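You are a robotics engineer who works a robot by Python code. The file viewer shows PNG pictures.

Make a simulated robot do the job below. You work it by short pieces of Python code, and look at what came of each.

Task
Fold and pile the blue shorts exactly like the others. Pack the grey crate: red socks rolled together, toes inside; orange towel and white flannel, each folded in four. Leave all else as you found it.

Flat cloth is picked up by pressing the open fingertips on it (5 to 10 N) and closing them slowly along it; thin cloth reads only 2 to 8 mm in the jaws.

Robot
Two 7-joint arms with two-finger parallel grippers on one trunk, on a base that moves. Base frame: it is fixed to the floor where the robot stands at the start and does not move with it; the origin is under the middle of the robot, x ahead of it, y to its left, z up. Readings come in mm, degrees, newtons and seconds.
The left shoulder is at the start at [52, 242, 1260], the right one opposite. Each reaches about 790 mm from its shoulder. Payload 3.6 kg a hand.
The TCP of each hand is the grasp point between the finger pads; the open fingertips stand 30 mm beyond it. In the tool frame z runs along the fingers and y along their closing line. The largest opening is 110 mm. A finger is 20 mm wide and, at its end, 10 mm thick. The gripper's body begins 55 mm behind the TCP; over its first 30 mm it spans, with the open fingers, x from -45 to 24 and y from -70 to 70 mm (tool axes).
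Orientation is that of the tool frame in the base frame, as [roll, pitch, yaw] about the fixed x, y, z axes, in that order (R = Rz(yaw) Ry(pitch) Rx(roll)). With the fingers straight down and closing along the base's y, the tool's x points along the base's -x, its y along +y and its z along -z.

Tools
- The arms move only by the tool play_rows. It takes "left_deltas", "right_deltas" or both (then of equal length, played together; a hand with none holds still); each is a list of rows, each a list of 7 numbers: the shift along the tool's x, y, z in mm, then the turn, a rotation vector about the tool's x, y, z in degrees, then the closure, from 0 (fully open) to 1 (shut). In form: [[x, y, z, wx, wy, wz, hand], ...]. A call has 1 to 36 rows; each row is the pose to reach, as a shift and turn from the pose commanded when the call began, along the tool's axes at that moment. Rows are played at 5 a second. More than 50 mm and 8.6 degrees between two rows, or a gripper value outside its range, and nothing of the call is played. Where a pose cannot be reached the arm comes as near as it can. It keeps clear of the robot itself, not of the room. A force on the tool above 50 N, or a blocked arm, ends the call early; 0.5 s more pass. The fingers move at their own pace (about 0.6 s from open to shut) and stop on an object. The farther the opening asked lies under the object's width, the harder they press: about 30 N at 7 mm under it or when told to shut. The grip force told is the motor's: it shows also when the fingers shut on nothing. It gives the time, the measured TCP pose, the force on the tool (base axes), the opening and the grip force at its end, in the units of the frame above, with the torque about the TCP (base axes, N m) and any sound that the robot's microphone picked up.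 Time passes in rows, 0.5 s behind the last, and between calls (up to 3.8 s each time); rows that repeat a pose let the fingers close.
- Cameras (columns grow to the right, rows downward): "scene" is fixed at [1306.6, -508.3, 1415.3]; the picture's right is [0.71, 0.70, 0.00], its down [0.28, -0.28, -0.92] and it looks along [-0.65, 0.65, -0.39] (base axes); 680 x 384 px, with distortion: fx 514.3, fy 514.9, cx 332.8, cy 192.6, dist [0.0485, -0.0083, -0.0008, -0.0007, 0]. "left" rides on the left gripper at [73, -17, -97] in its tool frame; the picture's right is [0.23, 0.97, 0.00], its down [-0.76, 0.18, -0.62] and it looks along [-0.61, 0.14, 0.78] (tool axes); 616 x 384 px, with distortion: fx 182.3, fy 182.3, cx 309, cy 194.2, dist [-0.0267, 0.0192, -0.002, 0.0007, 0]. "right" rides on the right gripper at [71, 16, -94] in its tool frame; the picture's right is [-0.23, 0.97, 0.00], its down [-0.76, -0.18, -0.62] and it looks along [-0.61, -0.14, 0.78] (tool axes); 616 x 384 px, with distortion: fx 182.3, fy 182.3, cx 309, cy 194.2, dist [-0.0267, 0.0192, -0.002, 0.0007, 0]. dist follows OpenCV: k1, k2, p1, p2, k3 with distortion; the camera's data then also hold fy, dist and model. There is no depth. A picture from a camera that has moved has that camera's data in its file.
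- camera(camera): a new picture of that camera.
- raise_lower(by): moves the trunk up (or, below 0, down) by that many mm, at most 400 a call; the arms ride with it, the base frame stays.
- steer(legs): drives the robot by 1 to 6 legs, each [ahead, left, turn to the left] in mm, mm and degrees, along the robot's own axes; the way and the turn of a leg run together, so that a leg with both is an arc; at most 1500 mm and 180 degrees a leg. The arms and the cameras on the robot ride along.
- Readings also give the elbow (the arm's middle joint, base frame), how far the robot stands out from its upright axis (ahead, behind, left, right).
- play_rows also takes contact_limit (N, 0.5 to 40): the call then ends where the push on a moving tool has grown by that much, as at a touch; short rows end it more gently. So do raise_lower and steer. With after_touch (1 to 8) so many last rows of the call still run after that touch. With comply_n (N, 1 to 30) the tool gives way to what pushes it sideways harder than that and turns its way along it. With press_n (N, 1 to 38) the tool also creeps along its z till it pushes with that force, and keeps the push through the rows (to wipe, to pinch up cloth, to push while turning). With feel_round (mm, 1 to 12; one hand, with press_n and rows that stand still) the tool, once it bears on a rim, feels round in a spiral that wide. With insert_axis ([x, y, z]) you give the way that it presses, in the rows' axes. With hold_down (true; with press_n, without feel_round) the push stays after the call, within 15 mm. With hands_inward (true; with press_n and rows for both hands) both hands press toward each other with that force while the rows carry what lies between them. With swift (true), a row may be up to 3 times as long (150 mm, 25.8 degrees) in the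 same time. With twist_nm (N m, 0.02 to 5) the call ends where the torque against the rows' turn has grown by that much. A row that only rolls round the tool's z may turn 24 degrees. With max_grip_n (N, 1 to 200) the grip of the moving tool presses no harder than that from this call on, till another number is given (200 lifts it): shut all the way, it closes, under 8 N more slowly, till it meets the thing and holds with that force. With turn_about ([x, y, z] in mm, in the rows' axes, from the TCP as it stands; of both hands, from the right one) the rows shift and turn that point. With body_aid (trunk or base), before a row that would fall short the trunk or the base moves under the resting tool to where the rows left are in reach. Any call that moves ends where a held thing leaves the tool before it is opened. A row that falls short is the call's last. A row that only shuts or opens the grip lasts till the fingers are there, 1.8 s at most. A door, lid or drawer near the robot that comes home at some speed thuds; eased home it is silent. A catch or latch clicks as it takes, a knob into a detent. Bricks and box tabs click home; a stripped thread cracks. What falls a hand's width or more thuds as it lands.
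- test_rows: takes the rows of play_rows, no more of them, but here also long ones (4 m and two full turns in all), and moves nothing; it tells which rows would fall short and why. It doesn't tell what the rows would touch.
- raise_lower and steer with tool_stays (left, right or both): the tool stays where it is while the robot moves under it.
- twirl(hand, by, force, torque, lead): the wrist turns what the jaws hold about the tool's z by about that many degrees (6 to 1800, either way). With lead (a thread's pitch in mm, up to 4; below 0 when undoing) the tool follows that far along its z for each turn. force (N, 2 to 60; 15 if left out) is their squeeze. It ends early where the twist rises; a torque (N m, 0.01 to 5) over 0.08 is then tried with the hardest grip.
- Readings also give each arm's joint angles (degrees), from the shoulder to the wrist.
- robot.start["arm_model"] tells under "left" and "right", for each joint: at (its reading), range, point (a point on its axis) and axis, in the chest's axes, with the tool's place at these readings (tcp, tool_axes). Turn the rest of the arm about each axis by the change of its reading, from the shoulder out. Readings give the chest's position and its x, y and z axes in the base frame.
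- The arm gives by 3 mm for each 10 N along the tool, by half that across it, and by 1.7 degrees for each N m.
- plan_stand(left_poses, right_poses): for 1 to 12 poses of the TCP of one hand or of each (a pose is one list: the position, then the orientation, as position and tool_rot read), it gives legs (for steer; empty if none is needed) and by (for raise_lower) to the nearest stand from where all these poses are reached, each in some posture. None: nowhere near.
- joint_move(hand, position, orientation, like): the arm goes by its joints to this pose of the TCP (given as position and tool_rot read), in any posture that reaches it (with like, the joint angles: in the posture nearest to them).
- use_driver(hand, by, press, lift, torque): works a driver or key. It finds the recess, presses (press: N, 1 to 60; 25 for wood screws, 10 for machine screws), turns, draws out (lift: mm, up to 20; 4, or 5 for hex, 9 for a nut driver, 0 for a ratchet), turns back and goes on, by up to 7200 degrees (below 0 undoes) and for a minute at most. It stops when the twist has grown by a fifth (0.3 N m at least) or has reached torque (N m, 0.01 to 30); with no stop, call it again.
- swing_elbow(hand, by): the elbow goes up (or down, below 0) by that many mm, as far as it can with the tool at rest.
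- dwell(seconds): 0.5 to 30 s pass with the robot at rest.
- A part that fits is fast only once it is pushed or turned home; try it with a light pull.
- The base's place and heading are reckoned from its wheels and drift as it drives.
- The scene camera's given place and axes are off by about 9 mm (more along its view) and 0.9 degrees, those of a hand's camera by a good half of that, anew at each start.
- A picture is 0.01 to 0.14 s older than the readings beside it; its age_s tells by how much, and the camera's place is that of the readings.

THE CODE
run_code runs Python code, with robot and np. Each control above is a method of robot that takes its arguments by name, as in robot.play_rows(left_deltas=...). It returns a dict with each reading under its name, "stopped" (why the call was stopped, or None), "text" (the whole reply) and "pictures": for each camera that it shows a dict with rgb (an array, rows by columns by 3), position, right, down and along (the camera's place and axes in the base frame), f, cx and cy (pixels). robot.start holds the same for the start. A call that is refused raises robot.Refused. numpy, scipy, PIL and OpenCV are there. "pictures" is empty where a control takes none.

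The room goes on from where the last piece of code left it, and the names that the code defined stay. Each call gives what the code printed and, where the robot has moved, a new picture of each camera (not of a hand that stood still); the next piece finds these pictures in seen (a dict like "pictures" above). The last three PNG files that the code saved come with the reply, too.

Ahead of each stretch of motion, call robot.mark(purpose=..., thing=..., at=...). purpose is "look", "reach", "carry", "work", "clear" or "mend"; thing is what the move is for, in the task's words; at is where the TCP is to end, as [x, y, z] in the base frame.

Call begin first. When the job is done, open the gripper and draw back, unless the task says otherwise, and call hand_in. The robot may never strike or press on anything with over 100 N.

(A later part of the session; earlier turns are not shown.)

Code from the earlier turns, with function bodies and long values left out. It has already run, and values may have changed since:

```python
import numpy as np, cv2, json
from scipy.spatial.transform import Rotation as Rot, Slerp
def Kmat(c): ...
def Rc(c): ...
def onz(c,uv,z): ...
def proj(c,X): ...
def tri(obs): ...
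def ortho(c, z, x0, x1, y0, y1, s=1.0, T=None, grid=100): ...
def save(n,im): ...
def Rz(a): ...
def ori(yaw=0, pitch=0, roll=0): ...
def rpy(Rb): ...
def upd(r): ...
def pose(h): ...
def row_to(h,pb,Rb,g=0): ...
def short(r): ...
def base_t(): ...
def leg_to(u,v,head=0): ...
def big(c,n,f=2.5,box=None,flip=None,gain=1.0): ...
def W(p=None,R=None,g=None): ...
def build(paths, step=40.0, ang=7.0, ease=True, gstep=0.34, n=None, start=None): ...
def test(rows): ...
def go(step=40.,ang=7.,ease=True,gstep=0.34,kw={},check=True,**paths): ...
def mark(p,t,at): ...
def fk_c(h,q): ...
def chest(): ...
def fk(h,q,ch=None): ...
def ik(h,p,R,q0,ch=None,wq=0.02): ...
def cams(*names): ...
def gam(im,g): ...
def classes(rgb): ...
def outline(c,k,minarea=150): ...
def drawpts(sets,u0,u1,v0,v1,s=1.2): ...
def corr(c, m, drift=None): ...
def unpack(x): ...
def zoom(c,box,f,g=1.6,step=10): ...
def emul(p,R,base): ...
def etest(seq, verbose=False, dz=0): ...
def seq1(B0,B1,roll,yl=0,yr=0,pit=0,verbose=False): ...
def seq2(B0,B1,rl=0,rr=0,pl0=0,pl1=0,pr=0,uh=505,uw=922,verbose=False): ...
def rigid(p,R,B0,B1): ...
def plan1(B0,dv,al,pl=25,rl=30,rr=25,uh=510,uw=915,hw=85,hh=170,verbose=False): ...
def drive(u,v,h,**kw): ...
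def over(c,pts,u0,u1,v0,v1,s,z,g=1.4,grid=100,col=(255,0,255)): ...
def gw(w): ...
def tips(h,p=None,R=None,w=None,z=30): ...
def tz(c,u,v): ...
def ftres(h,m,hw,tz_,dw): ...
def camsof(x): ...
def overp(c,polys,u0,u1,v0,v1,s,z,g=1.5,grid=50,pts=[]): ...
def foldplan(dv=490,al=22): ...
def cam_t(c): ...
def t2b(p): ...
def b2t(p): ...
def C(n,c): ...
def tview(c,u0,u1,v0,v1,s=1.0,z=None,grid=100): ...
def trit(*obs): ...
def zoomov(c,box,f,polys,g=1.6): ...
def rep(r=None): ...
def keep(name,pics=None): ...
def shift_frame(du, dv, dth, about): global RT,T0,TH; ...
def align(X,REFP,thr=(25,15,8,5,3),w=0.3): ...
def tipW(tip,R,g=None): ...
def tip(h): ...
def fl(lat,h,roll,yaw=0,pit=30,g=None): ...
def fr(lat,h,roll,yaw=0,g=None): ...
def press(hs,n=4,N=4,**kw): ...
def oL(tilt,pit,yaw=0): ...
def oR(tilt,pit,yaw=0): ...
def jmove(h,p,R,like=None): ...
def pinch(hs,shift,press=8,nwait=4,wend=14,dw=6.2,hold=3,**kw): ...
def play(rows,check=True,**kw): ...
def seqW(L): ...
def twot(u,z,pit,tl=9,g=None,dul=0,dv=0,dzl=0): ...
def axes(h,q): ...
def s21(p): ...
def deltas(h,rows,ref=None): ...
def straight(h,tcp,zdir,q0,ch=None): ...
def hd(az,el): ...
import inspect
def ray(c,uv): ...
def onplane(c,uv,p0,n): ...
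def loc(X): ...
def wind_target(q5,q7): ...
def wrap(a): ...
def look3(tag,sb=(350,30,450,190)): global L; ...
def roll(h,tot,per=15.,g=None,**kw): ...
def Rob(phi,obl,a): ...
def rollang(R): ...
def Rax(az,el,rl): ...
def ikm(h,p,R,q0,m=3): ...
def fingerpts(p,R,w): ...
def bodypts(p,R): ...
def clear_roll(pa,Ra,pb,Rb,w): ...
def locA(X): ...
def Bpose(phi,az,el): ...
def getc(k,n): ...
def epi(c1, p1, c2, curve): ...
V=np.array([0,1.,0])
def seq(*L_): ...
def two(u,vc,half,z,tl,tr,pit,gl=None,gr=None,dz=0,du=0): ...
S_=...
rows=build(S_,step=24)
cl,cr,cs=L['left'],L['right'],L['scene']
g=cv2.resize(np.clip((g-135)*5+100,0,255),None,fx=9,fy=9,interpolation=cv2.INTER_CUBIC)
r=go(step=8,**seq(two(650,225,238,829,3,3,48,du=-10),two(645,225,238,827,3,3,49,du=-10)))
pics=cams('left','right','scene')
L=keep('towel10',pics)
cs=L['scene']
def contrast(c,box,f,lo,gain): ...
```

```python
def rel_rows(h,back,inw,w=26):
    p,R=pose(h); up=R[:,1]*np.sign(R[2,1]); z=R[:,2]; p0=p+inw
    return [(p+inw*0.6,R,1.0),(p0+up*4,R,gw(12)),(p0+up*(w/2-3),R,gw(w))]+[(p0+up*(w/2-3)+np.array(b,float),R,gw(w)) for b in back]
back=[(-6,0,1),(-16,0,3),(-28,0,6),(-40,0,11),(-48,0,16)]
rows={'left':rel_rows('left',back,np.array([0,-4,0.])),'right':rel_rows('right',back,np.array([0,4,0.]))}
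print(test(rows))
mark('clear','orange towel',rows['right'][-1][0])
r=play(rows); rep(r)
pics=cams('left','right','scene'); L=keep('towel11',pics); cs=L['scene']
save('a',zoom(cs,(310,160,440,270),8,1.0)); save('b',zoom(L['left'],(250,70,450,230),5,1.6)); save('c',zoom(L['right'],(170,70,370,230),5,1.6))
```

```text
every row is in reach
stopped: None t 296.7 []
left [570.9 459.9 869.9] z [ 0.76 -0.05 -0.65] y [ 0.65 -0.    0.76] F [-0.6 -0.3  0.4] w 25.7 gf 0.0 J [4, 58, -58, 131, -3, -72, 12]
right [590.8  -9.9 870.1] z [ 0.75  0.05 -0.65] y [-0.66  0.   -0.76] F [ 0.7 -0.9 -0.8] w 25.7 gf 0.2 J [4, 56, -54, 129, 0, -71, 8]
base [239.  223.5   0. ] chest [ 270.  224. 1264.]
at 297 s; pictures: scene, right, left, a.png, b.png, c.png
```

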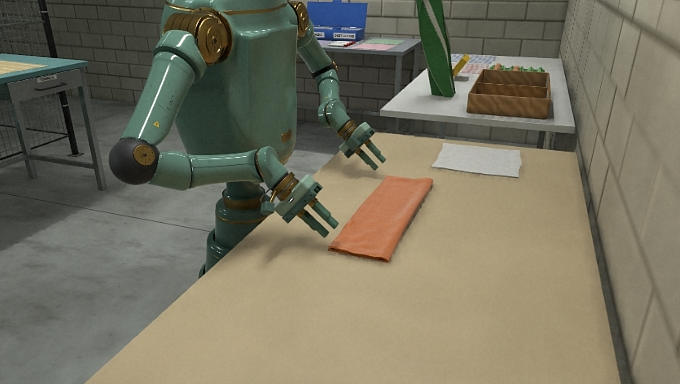

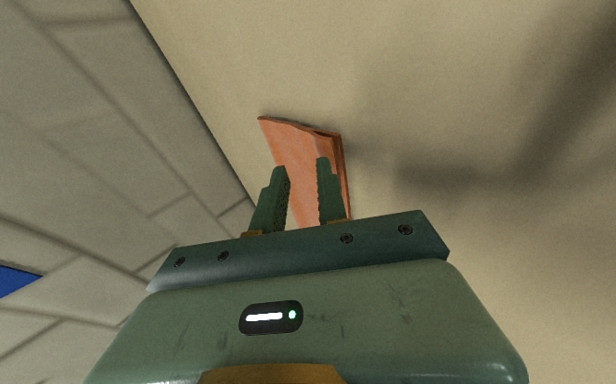

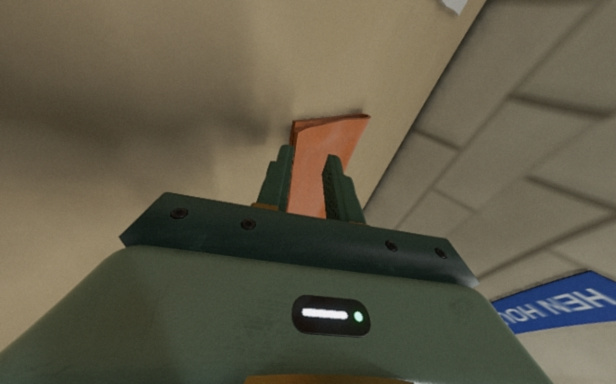

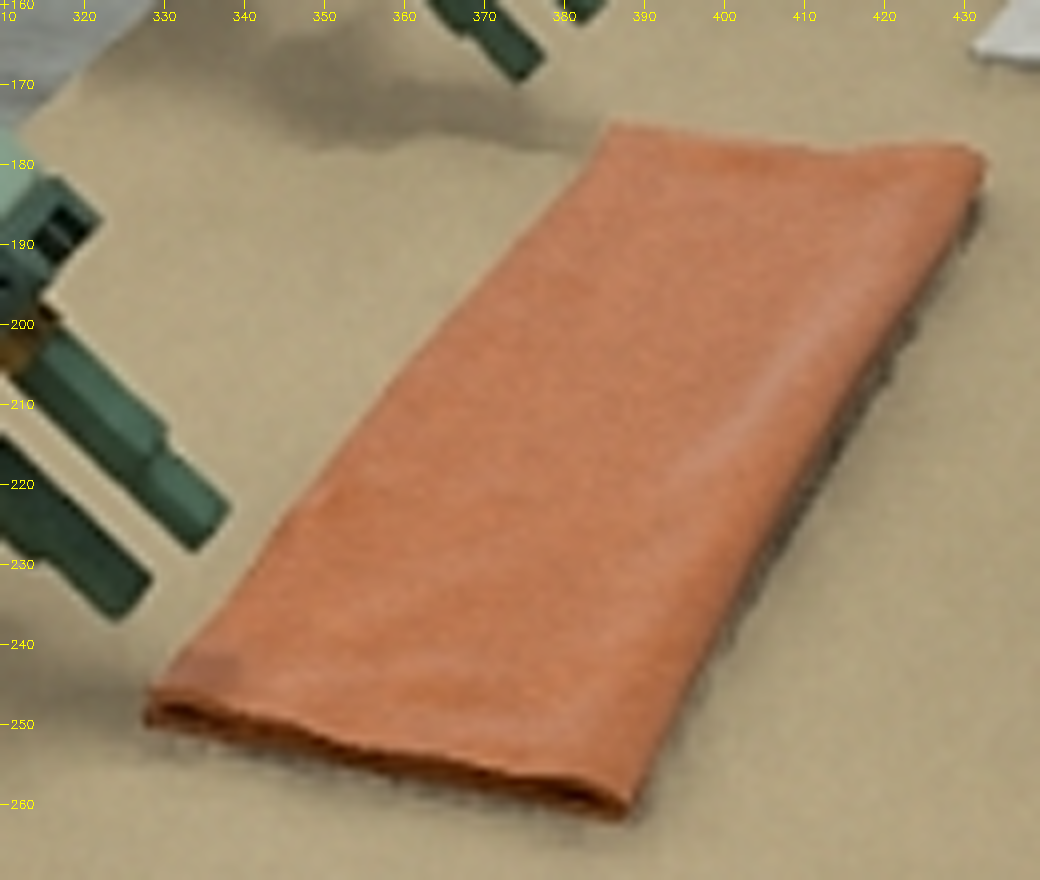

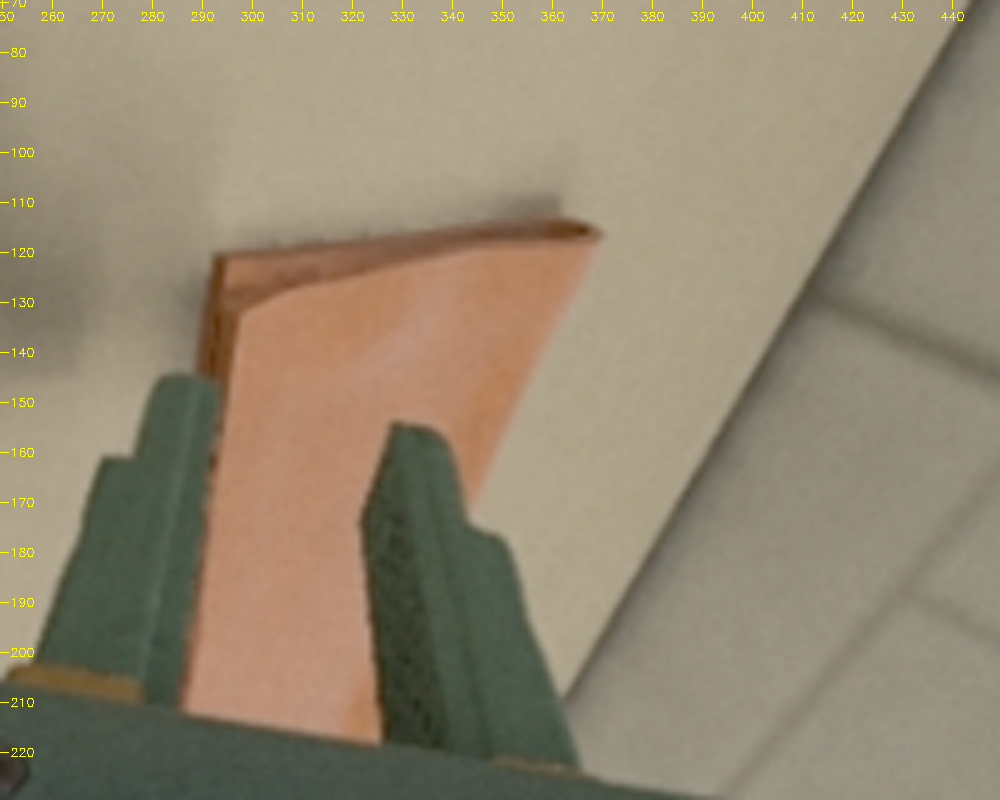

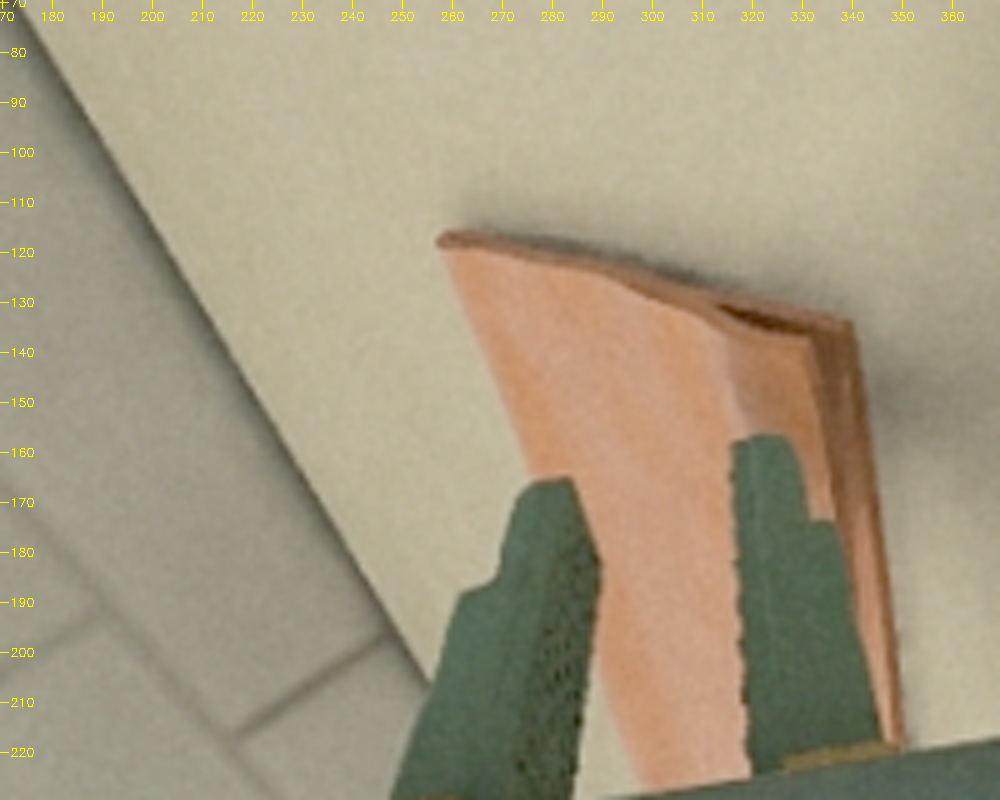

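```python
cl,cr,cs=L['left'],L['right'],L['scene']
print(onz(cr,[(340,134),(331,137)],808).round(0).tolist(),onz(cl,[(292.5,120.5),(297,132)],808).round(0).tolist())
Rm=ori(180); pM=np.array([683,224,842.])
pr,Rr=pose('right'); pl,Rl=pose('left')
RLw=ori(-55,28)
rows=build({'right':[W([625,60,925],Slerp([0,1],Rot.from_matrix([Rr,Rm]))(.35).as_matrix(),gw(45)),W(pM+[0,-10,105],Rm,gw(72))],'left':[W(pl+[-5,0,30]),W([555,440,950],RLw,gw(42))]},step=40,ang=8)
print(len(rows['right']),test(rows))
mark('reach','orange towel',pM)
r=play(rows); rep(r)
pics=cams('left','right','scene'); L=keep('towel12',pics)
```

```text
[[606.0, -24.0, 808.0], [618.0, -19.0, 808.0]] [[614.0, 470.0, 808.0], [624.0, 457.0, 808.0]]
14 every row is in reach
stopped: None t 300.1 []
left [555.1 439.7 949.6] z [ 0.27 -0.38 -0.88] y [0.82 0.57 0.  ] F [-0.1 -0.   0.2] w 42.8 gf 0.0 J [18, 68, -42, 140, 73, -72, 26]
right [683.7 214.  946.2] z [-0. -0. -1.] y [-0. -1.  0.] F [-0.1  0.3  0. ] w 70.7 gf 0.1 J [65, 11, -74, 88, 101, -121, -68]
base [238.9 223.6   0. ] chest [ 270.  224. 1264.]
at 300 s; pictures: scene, right, left
```

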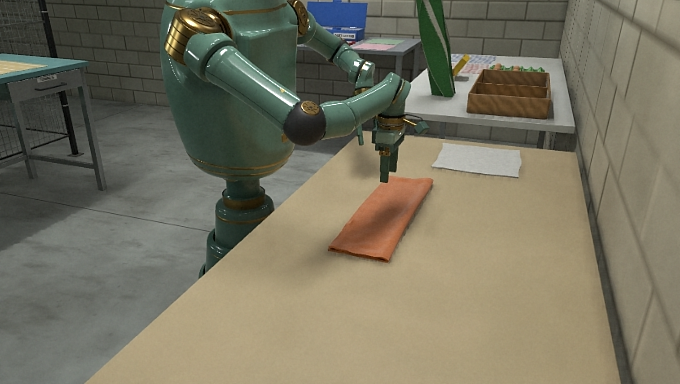

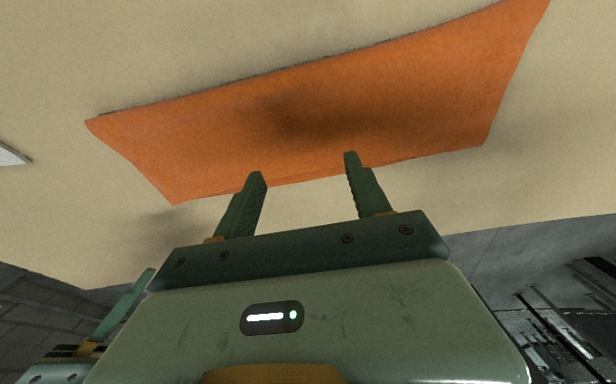

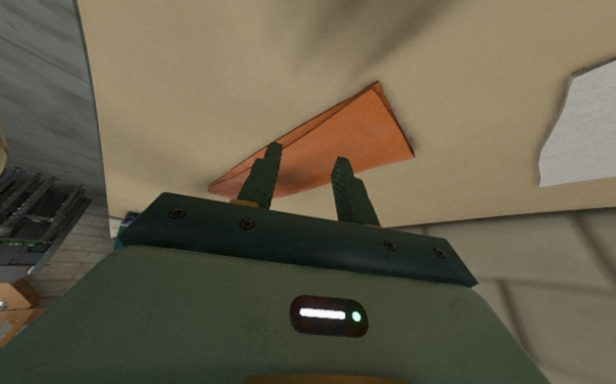

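```python
cl,cr,cs=L['left'],L['right'],L['scene']
P=onz(cr,[(84,121),(173,205),(483,145),(549,1),(310,62),(130,160),(515,70),(320,178)],810).round(0)[:,:2]; print(P.tolist())
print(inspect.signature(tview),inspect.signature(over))
save('a',over(cr,np.array([[683,224,810.]]),560,800,-60,520,2.0,810,g=1.2,grid=50))
save('b',over(cl,np.array([[683,224,810.]]),560,800,-60,520,2.0,810,g=1.4,grid=50))
```

```text
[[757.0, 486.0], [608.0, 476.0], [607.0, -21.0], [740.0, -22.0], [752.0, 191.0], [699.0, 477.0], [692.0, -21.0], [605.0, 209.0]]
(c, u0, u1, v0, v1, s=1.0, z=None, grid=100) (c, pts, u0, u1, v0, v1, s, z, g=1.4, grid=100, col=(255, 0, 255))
at 300 s; pictures: a.png, b.png
```

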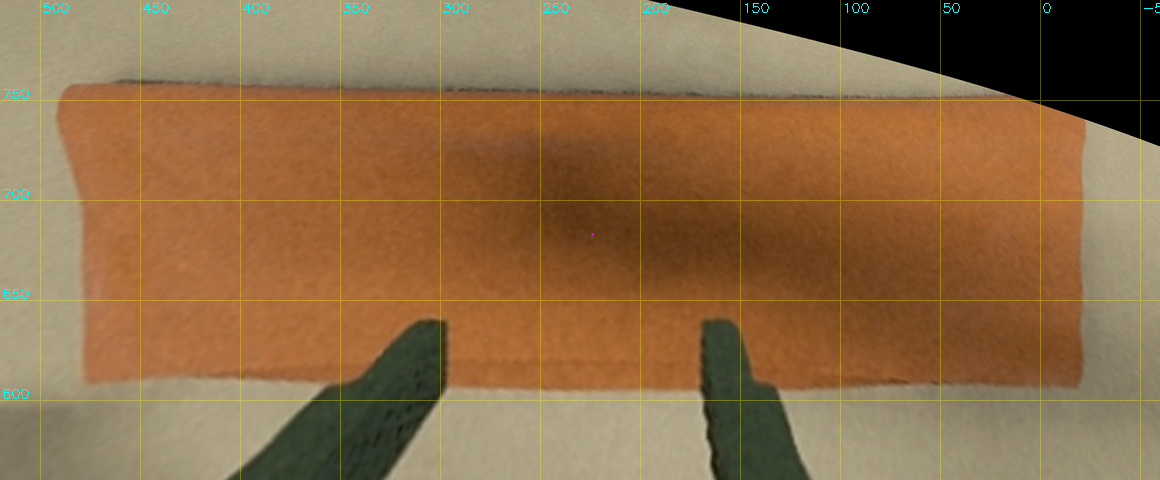

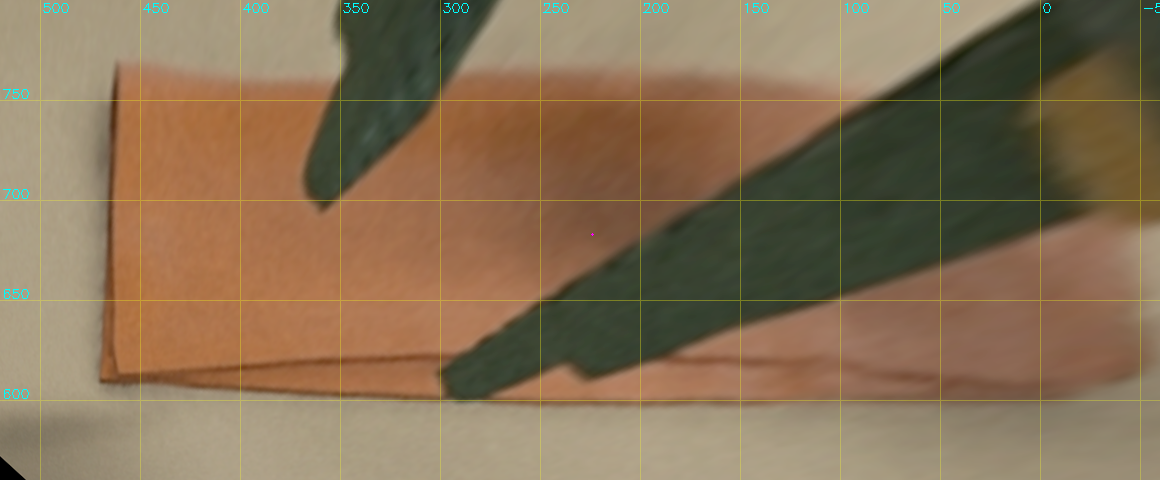

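```python
pM=np.array([680,226,841.5]); Rm=ori(180.3)
r=go(step=30,right=[W(pM,Rm,gw(70))]); 
r=pinch(['right'],{},press=11,nwait=3,wend=18,dw=6.5); rep(r)
pics=cams('left','right','scene'); L=keep('towel13',pics)
save('a',zoom(L['right'],(180,40,440,240),4,1.6)); save('b',zoom(L['left'],(190,70,430,220),4,1.7)); save('c',zoom(L['scene'],(320,150,440,270),7,1.2))
```

```text
stopped: None t 306.7 []
left [554.8 439.6 949.7] z [ 0.27 -0.38 -0.88] y [0.82 0.57 0.  ] F [ 0.1  0.  -0.1] w 42.8 gf 0.0 J [18, 68, -42, 140, 73, -72, 26]
right [680.5 226.4 839.9] z [ 0.  0. -1.] y [ 0.01 -1.   -0.  ] F [-1.  -1.2 11.7] w 8.6 gf 20.1 J [54, 6, -75, 74, 82, -105, -84]
base [239.  223.5   0. ] chest [ 270.  224. 1264.]
at 307 s; pictures: scene, right, a.png, b.png, c.png
```

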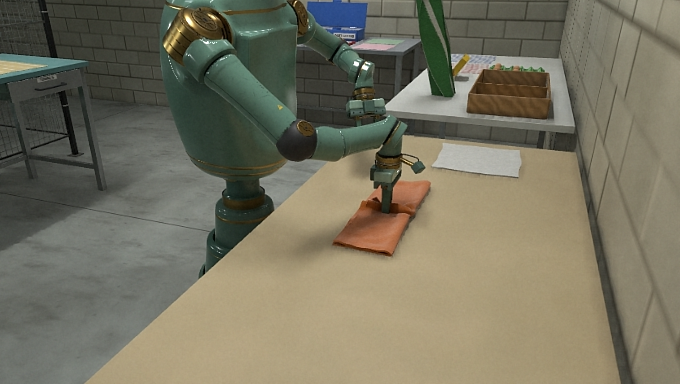

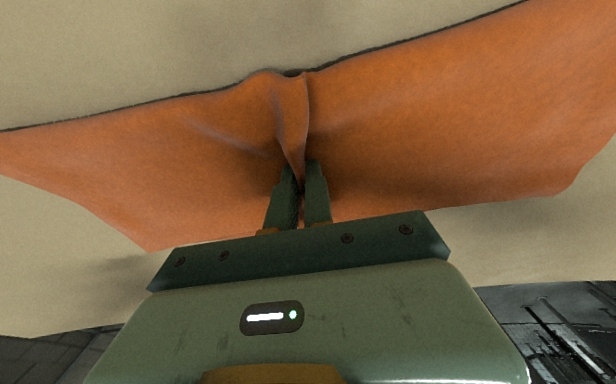

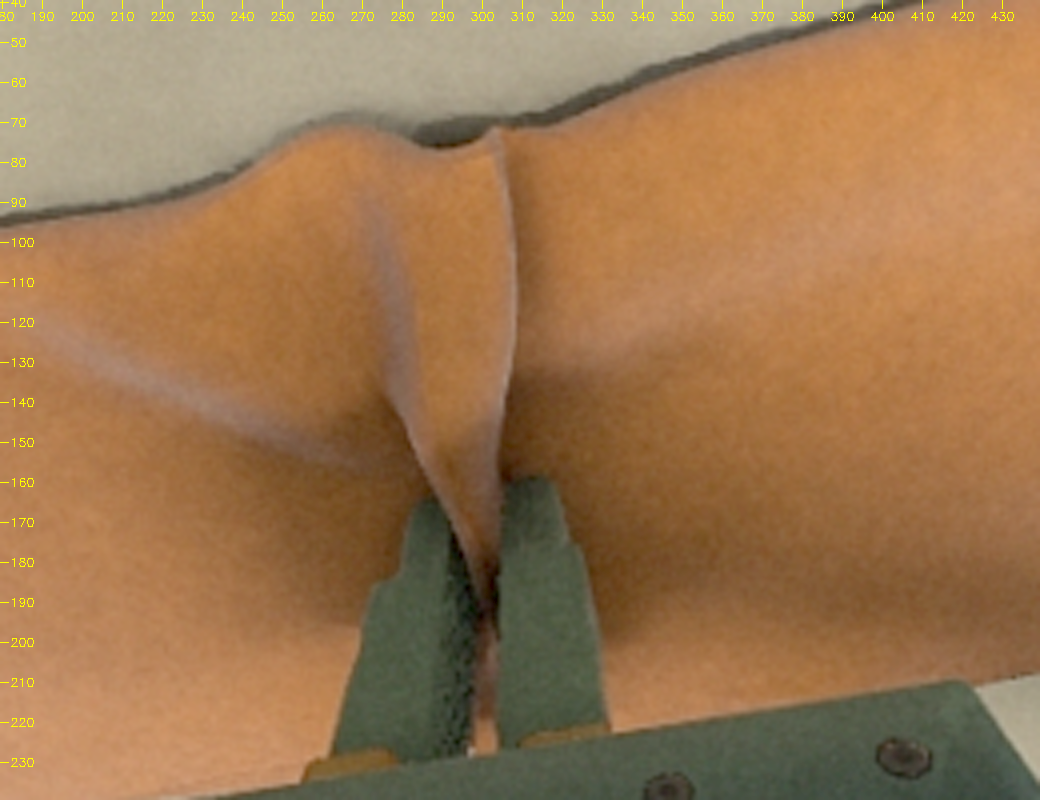

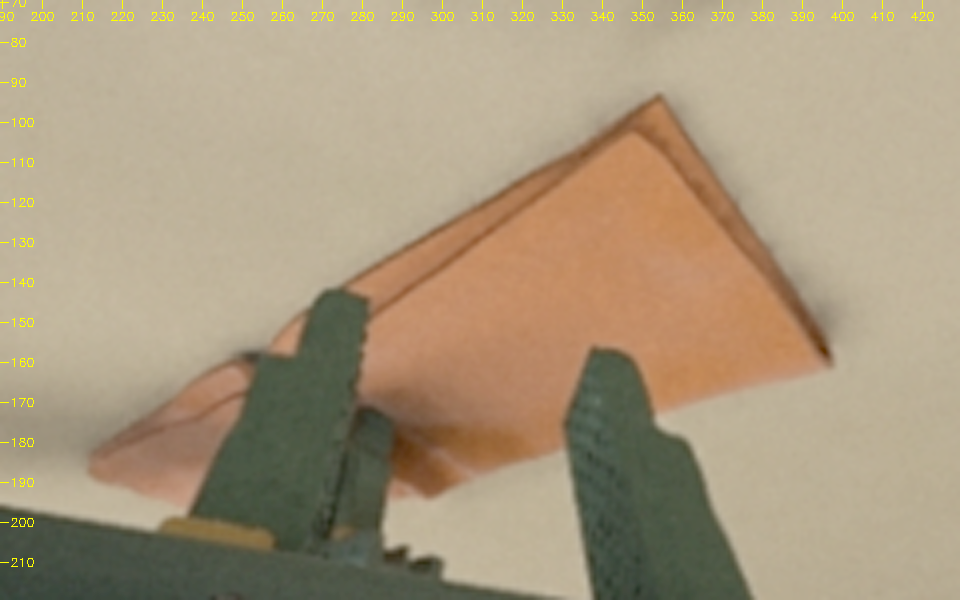

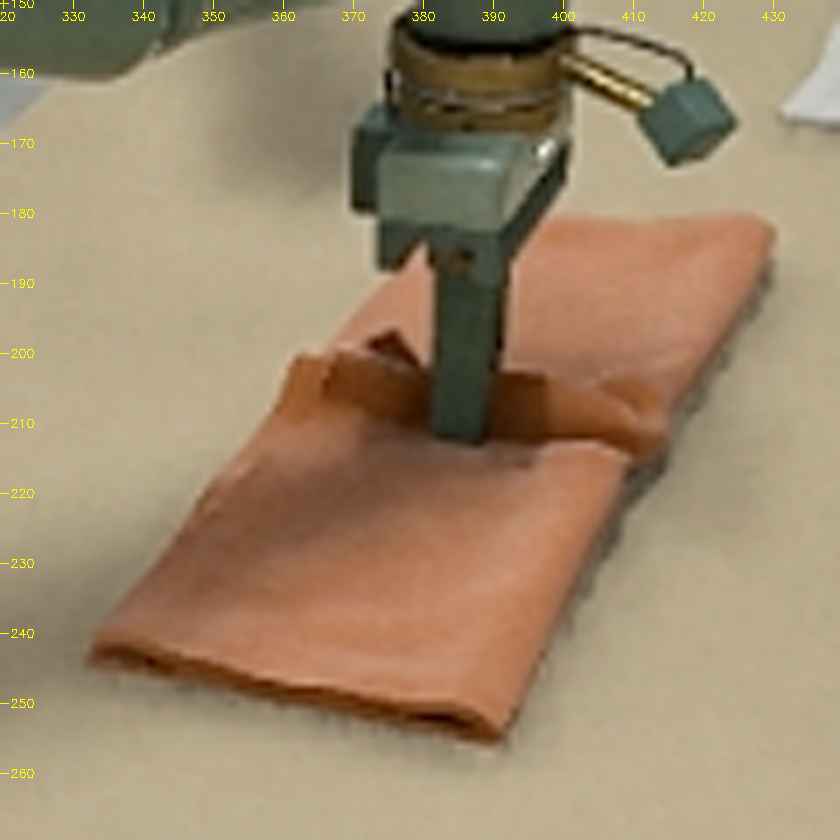

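```python
pCar=np.array([800,120,1130.]); RCar=ori(150,0,-12)
print(RCar[:,2])
rows=build({'right':[W([682,226,920],Rm),W([700,222,1040],ori(178)),W([750,180,1115],ori(165,0,-6)),W(pCar,RCar)]},step=28,ang=5)
print(len(rows['right']),test(rows))
Rf=lambda lean,pit=0: Rot.from_euler('x',lean,degrees=True).as_matrix()@Rot.from_euler('y',-pit,degrees=True).as_matrix()@ori(180)
print(Rf(45)[:,2])
for base in [(245,-640,30),(245,-620,35),(245,-600,30)]:
    print(base,etest([((239,223,0),{'right':(pCar,RCar)})]+[(base,{'right':(np.array(t)-30*Rf(l)[:,2],Rf(l))}) for t,l in (((910,-520,1080),15),((910,-620,1020),30),((910,-720,930),42),((910,-775,830),45))]))
```

```text
[ 0.10395585  0.18005681 -0.9781476 ]
16 every row is in reach
[ 0.          0.70710678 -0.70710678]
(245, -640, 30) every row is in reach
(245, -620, 35) every row is in reach
(245, -600, 30) every row is in reach
at 307 s; pictures: scene
```

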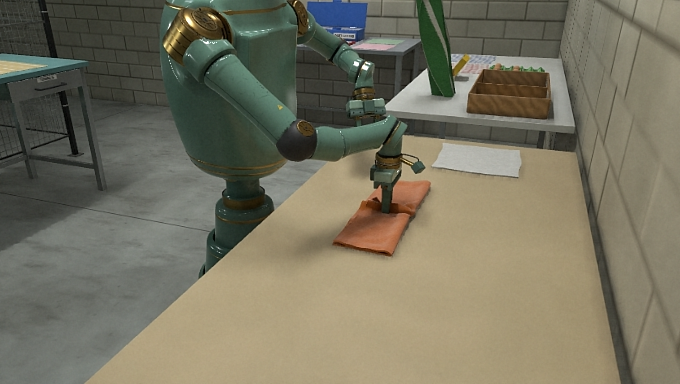

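```python
mark('work','orange towel',pCar)
r=play(rows); rep(r)
pics=cams('left','right','scene'); L=keep('towel14',pics)
c=proj(L['scene'],pose('right')[0])[0].astype(int)
save('a',zoom(L['right'],(200,40,420,240),4,1.6)); save('c',zoom(L['scene'],(c[0]-60,c[1]-20,c[0]+60,c[1]+130),6,1.5))
```

```text
stopped: None t 310.3 []
left [555.3 439.6 949.6] z [ 0.27 -0.38 -0.88] y [0.82 0.57 0.  ] F [-0.2 -0.1 -0.1] w 42.8 gf 0.0 J [18, 68, -42, 140, 73, -72, 26]
right [ 800.2  120.6 1130.9] z [ 0.11  0.17 -0.98] y [-0.49 -0.85 -0.2 ] F [ 0.1  0.2 -1.1] w 8.3 gf 18.8 J [85, 22, -63, 78, 119, -122, -55]
base [239.  223.5   0. ] chest [ 271.  224. 1264.]
at 311 s; pictures: scene, right, a.png, c.png
```

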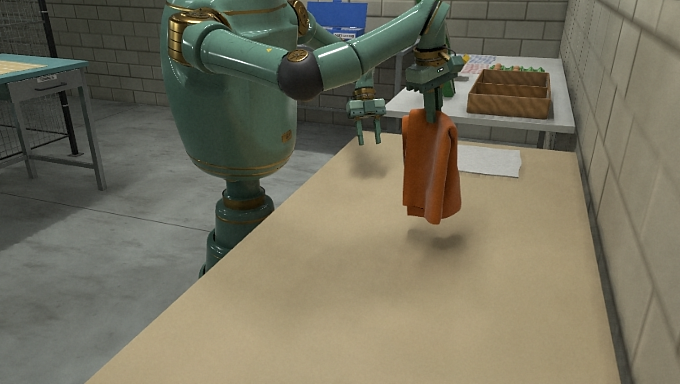

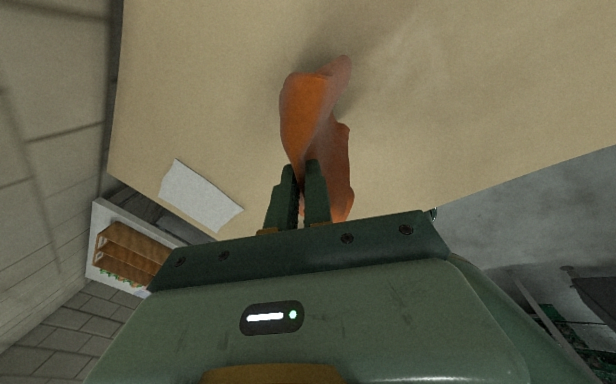

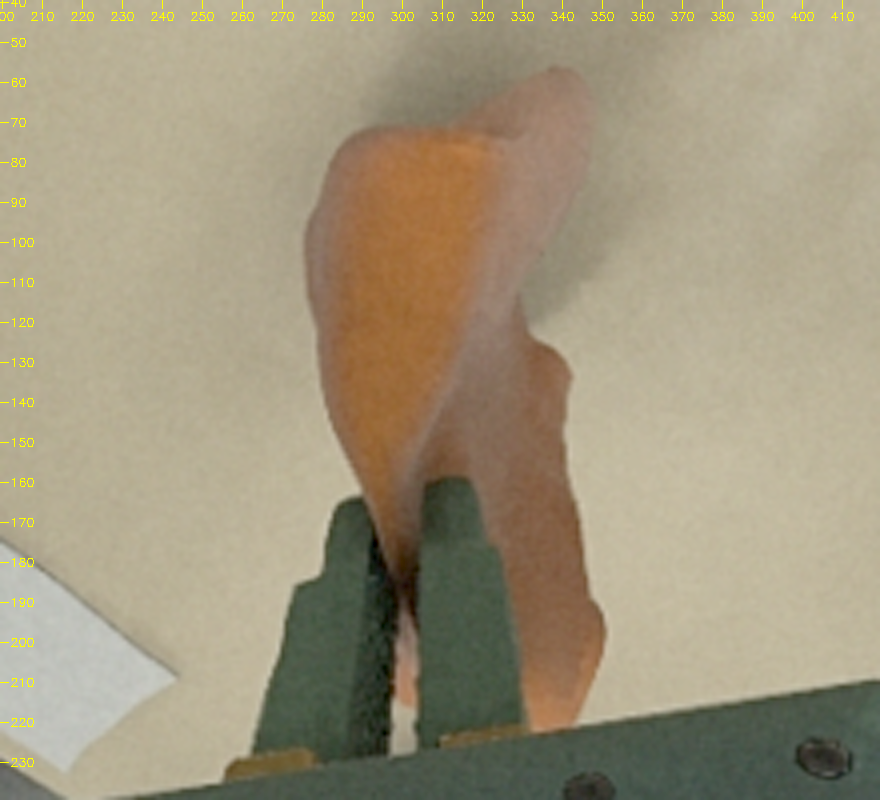

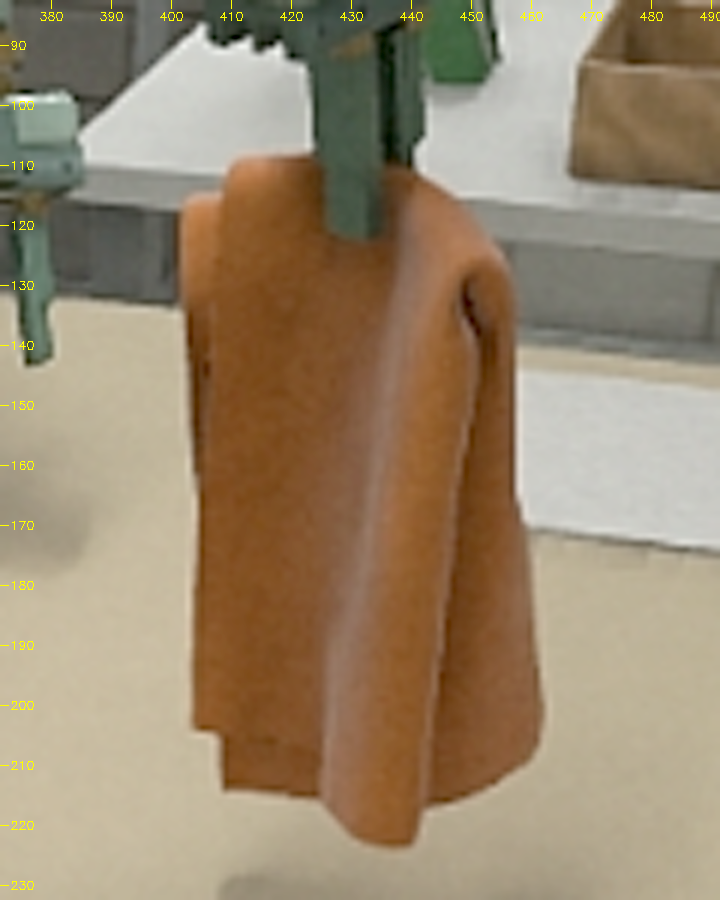

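```python
mark('carry','orange towel',[783,-429,1130])
r=drive(243,-620,30); rep(r)
pics=cams('left','right','scene'); L=keep('towel15',pics)
save('a',zoom(L['right'],(0,0,616,384),2,1.4))
```

```text
leg [-216.9 -825.2   30. ]
stopped: None t 316.4 []
left [ 401.8 -256.2  949.6] z [ 0.43 -0.19 -0.88] y [0.4  0.92 0.  ] F [ 0.3 -0.4  0.3] w 42.8 gf 0.0 J [18, 68, -42, 140, 73, -72, 26]
right [ 776.7 -401.5 1130.4] z [-0.    0.2  -0.98] y [ 0.02 -0.98 -0.2 ] F [-0.1  0.4 -0.7] w 8.3 gf 18.7 J [85, 22, -63, 78, 120, -123, -55]
base [ 245.6 -599.8   31.7] chest [ 271. -588. 1263.]
at 317 s; pictures: scene, right, left, a.png
```

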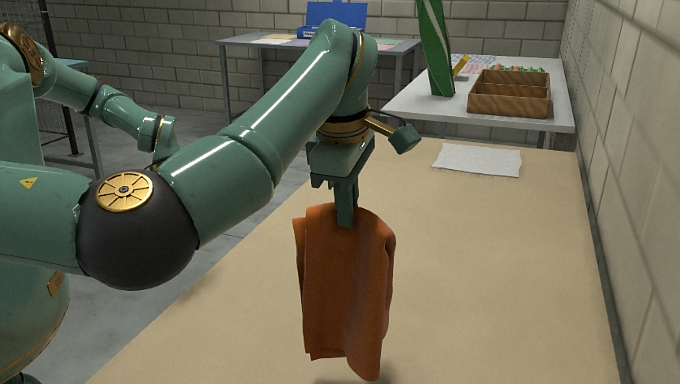

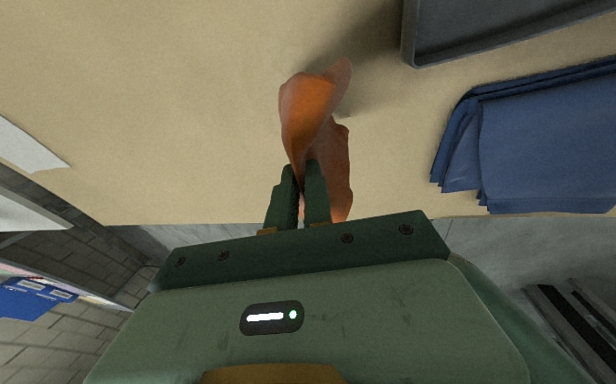

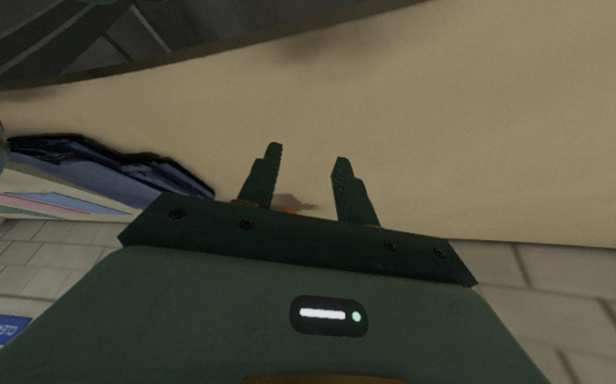

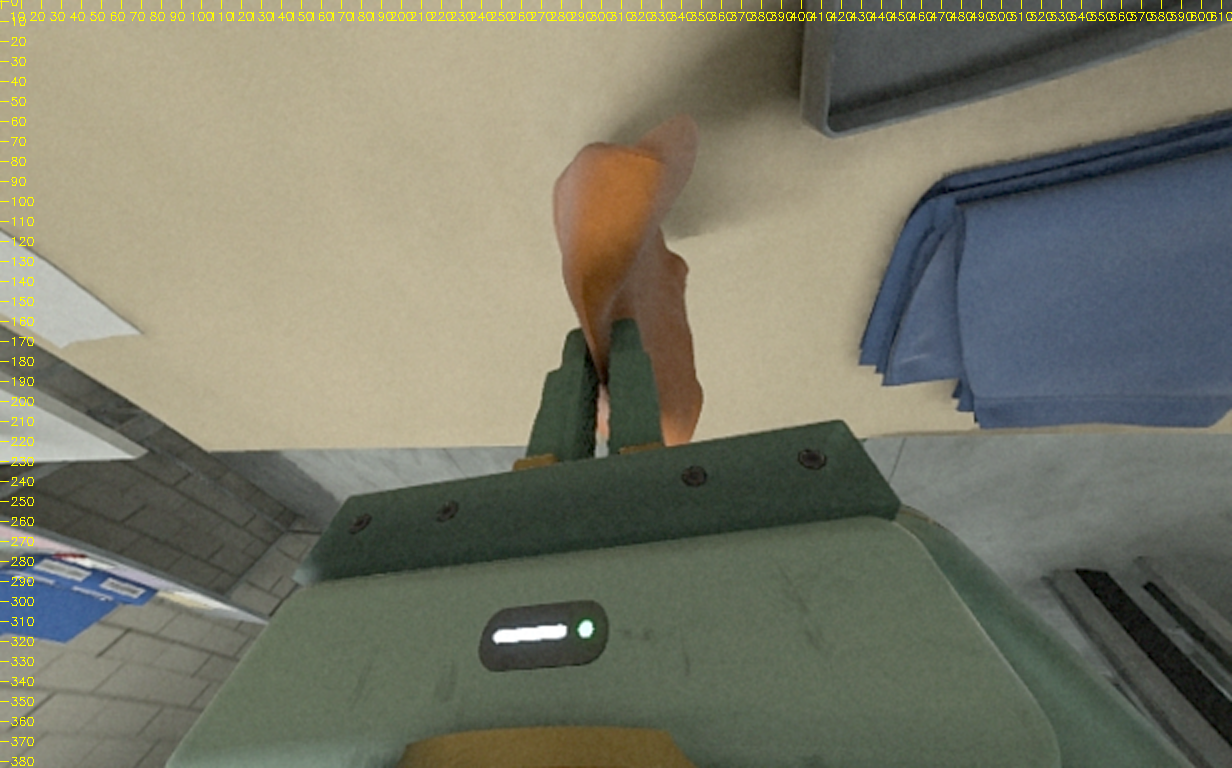

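```python
cr,cs=L['right'],L['scene']
print('rim',onz(cr,[(413,68),(415,0),(616,13),(520,42)],893).round(0).tolist(),'foot',onz(cr,[(401,60),(402,5)],802).round(0).tolist())
t=tip('right'); print(t.round())
for px,dv in [((304,350),-15),((311,360),-5),((345,357),0),((372,381),-60),((293,220),0),((396,240),0),((388,325),10),((306,209),0)]:
    print(px,(onplane(cs,[px],t+dv*V,V)[0]-t).round(0))
save('a',zoom(cs,(270,180,420,384),5,2.0))
```

```text
rim [[805.0, -518.0, 893.0], [873.0, -510.0, 893.0], [806.0, -692.0, 893.0], [806.0, -629.0, 893.0]] foot [[808.0, -517.0, 802.0], [877.0, -511.0, 802.0]]
[ 777. -395. 1101.]
(304, 350) [ -57.  -15. -235.]
(311, 360) [ -50.   -5. -260.]
(345, 357) [   4.   -0. -242.]
(372, 381) [  63.  -60. -216.]
(293, 220) [-76.  -0. -26.]
(396, 240) [ 72.  -0. -29.]
(388, 325) [  65.   10. -174.]
(306, 209) [-56.  -0.  -5.]
at 317 s; pictures: a.png
```

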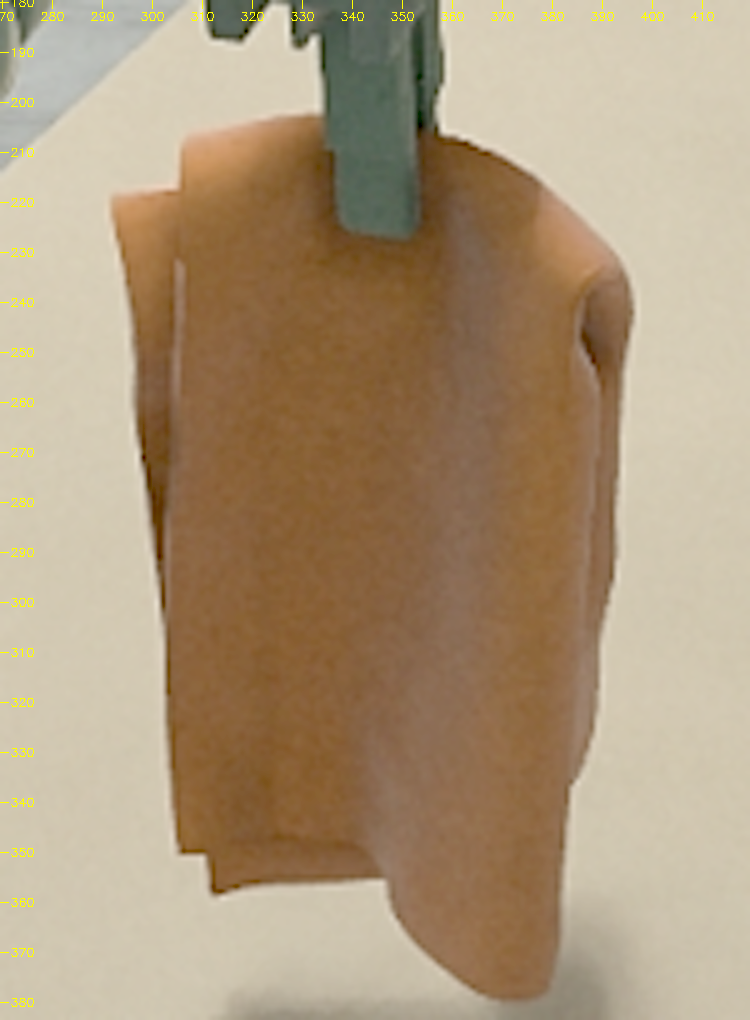

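```python
wp=[tipW([860,-425,1075],Rf(14)),tipW([903,-480,1058],Rf(18)),tipW([905,-570,1030],Rf(28)),tipW([905,-660,975],Rf(38)),tipW([905,-715,925],Rf(44))]
rows=build({'right':wp},step=26); print(len(rows['right']),test(build({'right':wp+[tipW([905,-752,875],Rf(46)),tipW([905,-770,830],Rf(46))]})))
mark('carry','orange towel',[905,-790,851])
r=play(rows); rep(r)
pics=cams('left','right','scene'); L=keep('towel16',pics)
save('a',zoom(L['right'],(100,0,480,250),3,1.5))
```

```text
19 every row is in reach
stopped: None t 323.3 []
left [ 401.9 -256.6  949.8] z [ 0.43 -0.18 -0.88] y [0.4  0.92 0.  ] F [0.  0.1 0.1] w 42.8 gf 0.0 J [18, 68, -42, 140, 73, -72, 26]
right [ 905.  -736.8  945.9] z [-0.    0.7  -0.72] y [ 0.   -0.72 -0.7 ] F [ 1.  -0.4 -1.7] w 7.9 gf 18.2 J [29, 59, -20, 68, 128, -85, -142]
base [ 245.5 -599.5   31.7] chest [ 271. -589. 1263.]
at 323 s; pictures: scene, right, a.png
```

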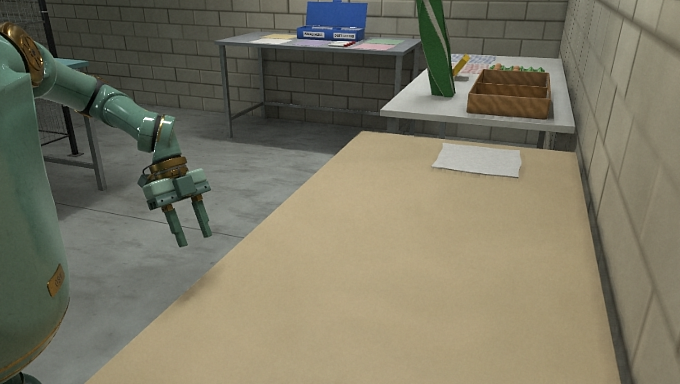

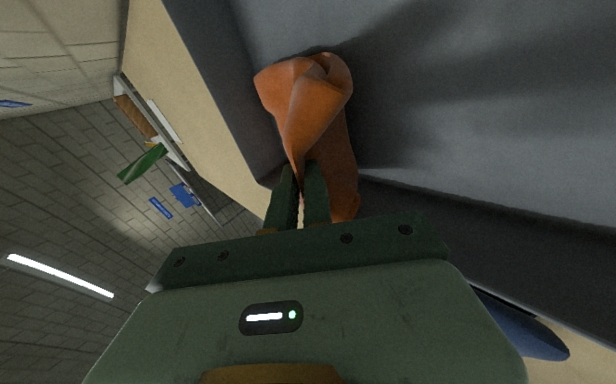

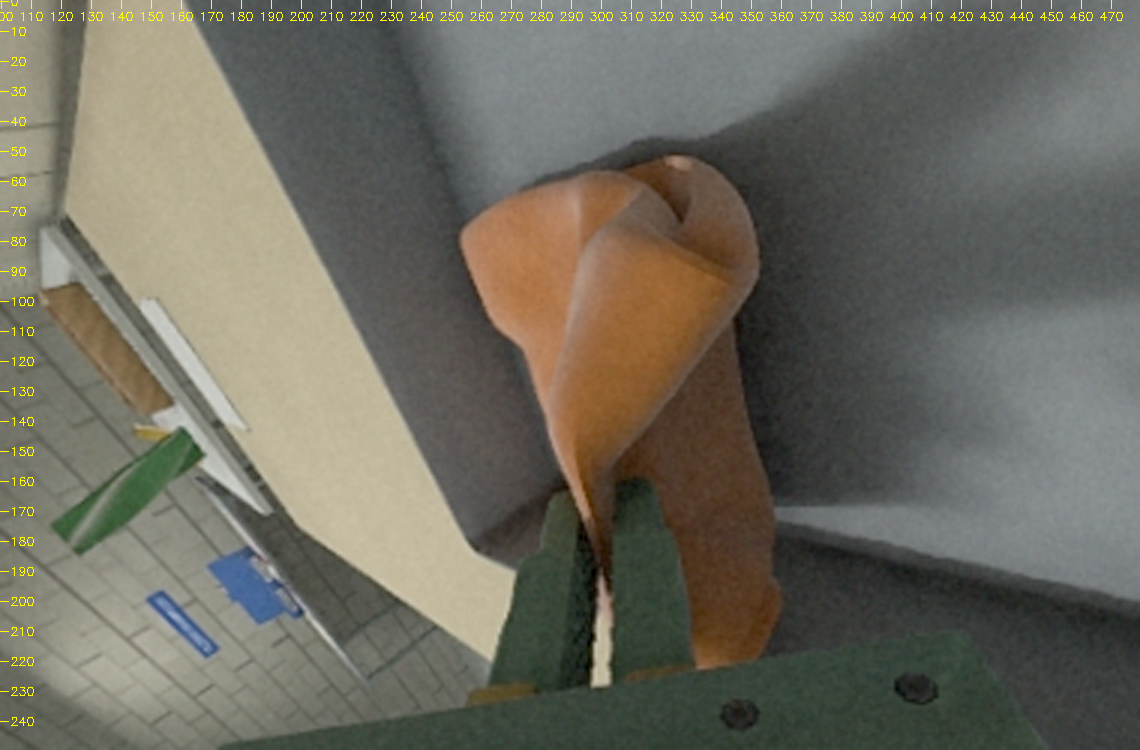

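```python
cr=L['right']
print('end',onz(cr,[(253,78),(265,105),(275,64),(300,57),(325,52),(350,75),(357,165),(345,110)],815).round(0).tolist())
print('floor edges',onz(cr,[(232,0),(253,70),(360,175),(480,203),(284,160)],807).round(0).tolist(),'rim',onz(cr,[(162,0),(258,184)],893).round(0).tolist())
save('a',zoom(cr,(240,35,380,230),6,2.0))
```

```text
end [[970.0, -502.0, 815.0], [926.0, -510.0, 815.0], [980.0, -573.0, 815.0], [980.0, -626.0, 815.0], [978.0, -666.0, 815.0], [954.0, -695.0, 815.0], [844.0, -695.0, 815.0], [919.0, -684.0, 815.0]]
floor edges [[1060.0, -506.0, 807.0], [980.0, -497.0, 807.0], [822.0, -693.0, 807.0], [827.0, -831.0, 807.0], [805.0, -495.0, 807.0]] rim [[1064.0, -500.0, 893.0], [801.0, -512.0, 893.0]]
at 323 s; pictures: a.png
```

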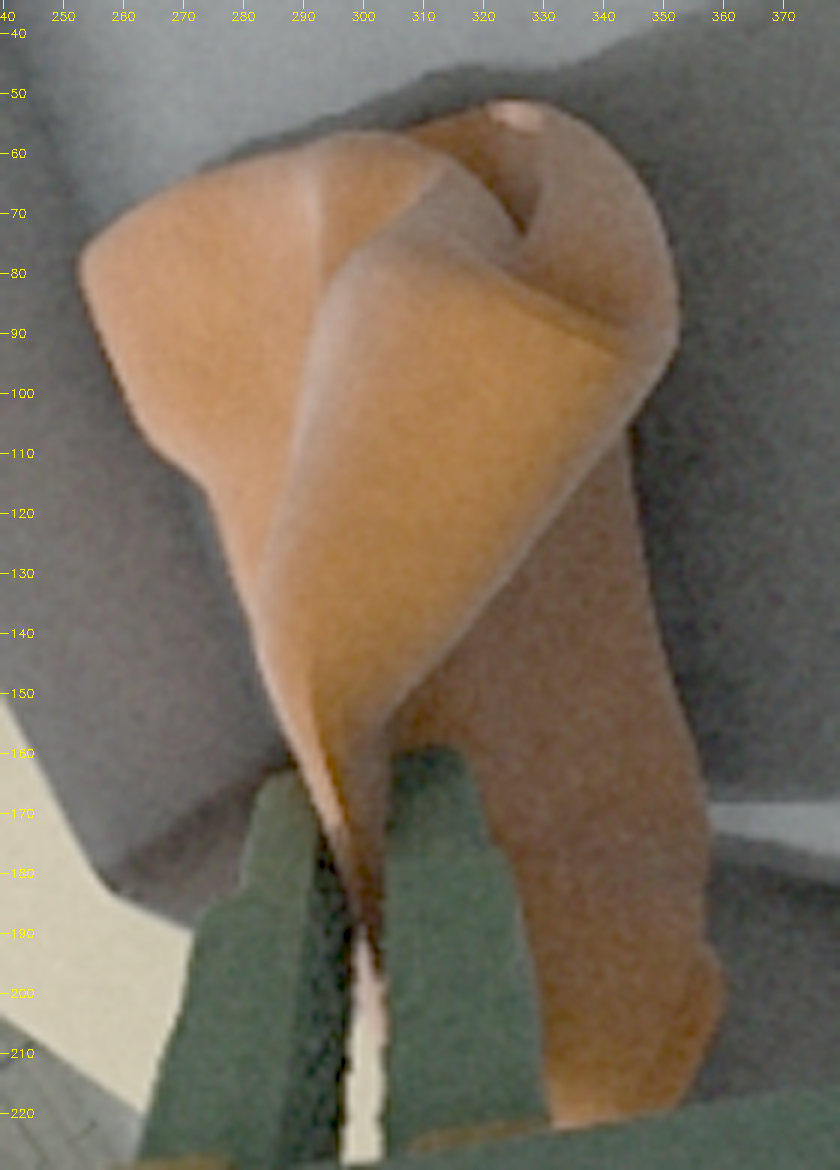

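```python
r=go(step=20,right=[tipW([905,-752,880],Rf(46)),tipW([905,-775,845],Rf(47)),tipW([905,-783,829],Rf(47))]); rep(r)
pics=cams('right'); L=keep('towel17',pics); cr=L['right']
save('a',zoom(cr,(200,20,400,230),5,2.0))
```

```text
stopped: None t 325.5 []
left [ 401.8 -256.7  949.8] z [ 0.43 -0.18 -0.88] y [0.4  0.92 0.  ] F [0.  0.1 0.1] w 42.8 gf 0.1 J [18, 68, -42, 140, 73, -72, 26]
right [ 904.3 -804.1  850.5] z [ 0.    0.73 -0.68] y [-0.   -0.68 -0.73] F [ 1.2 -0.2 -1. ] w 7.9 gf 18.2 J [31, 50, -16, 38, 131, -92, -166]
base [ 245.5 -599.5   31.7] chest [ 271. -589. 1264.]
at 325 s; pictures: scene, right, a.png
```

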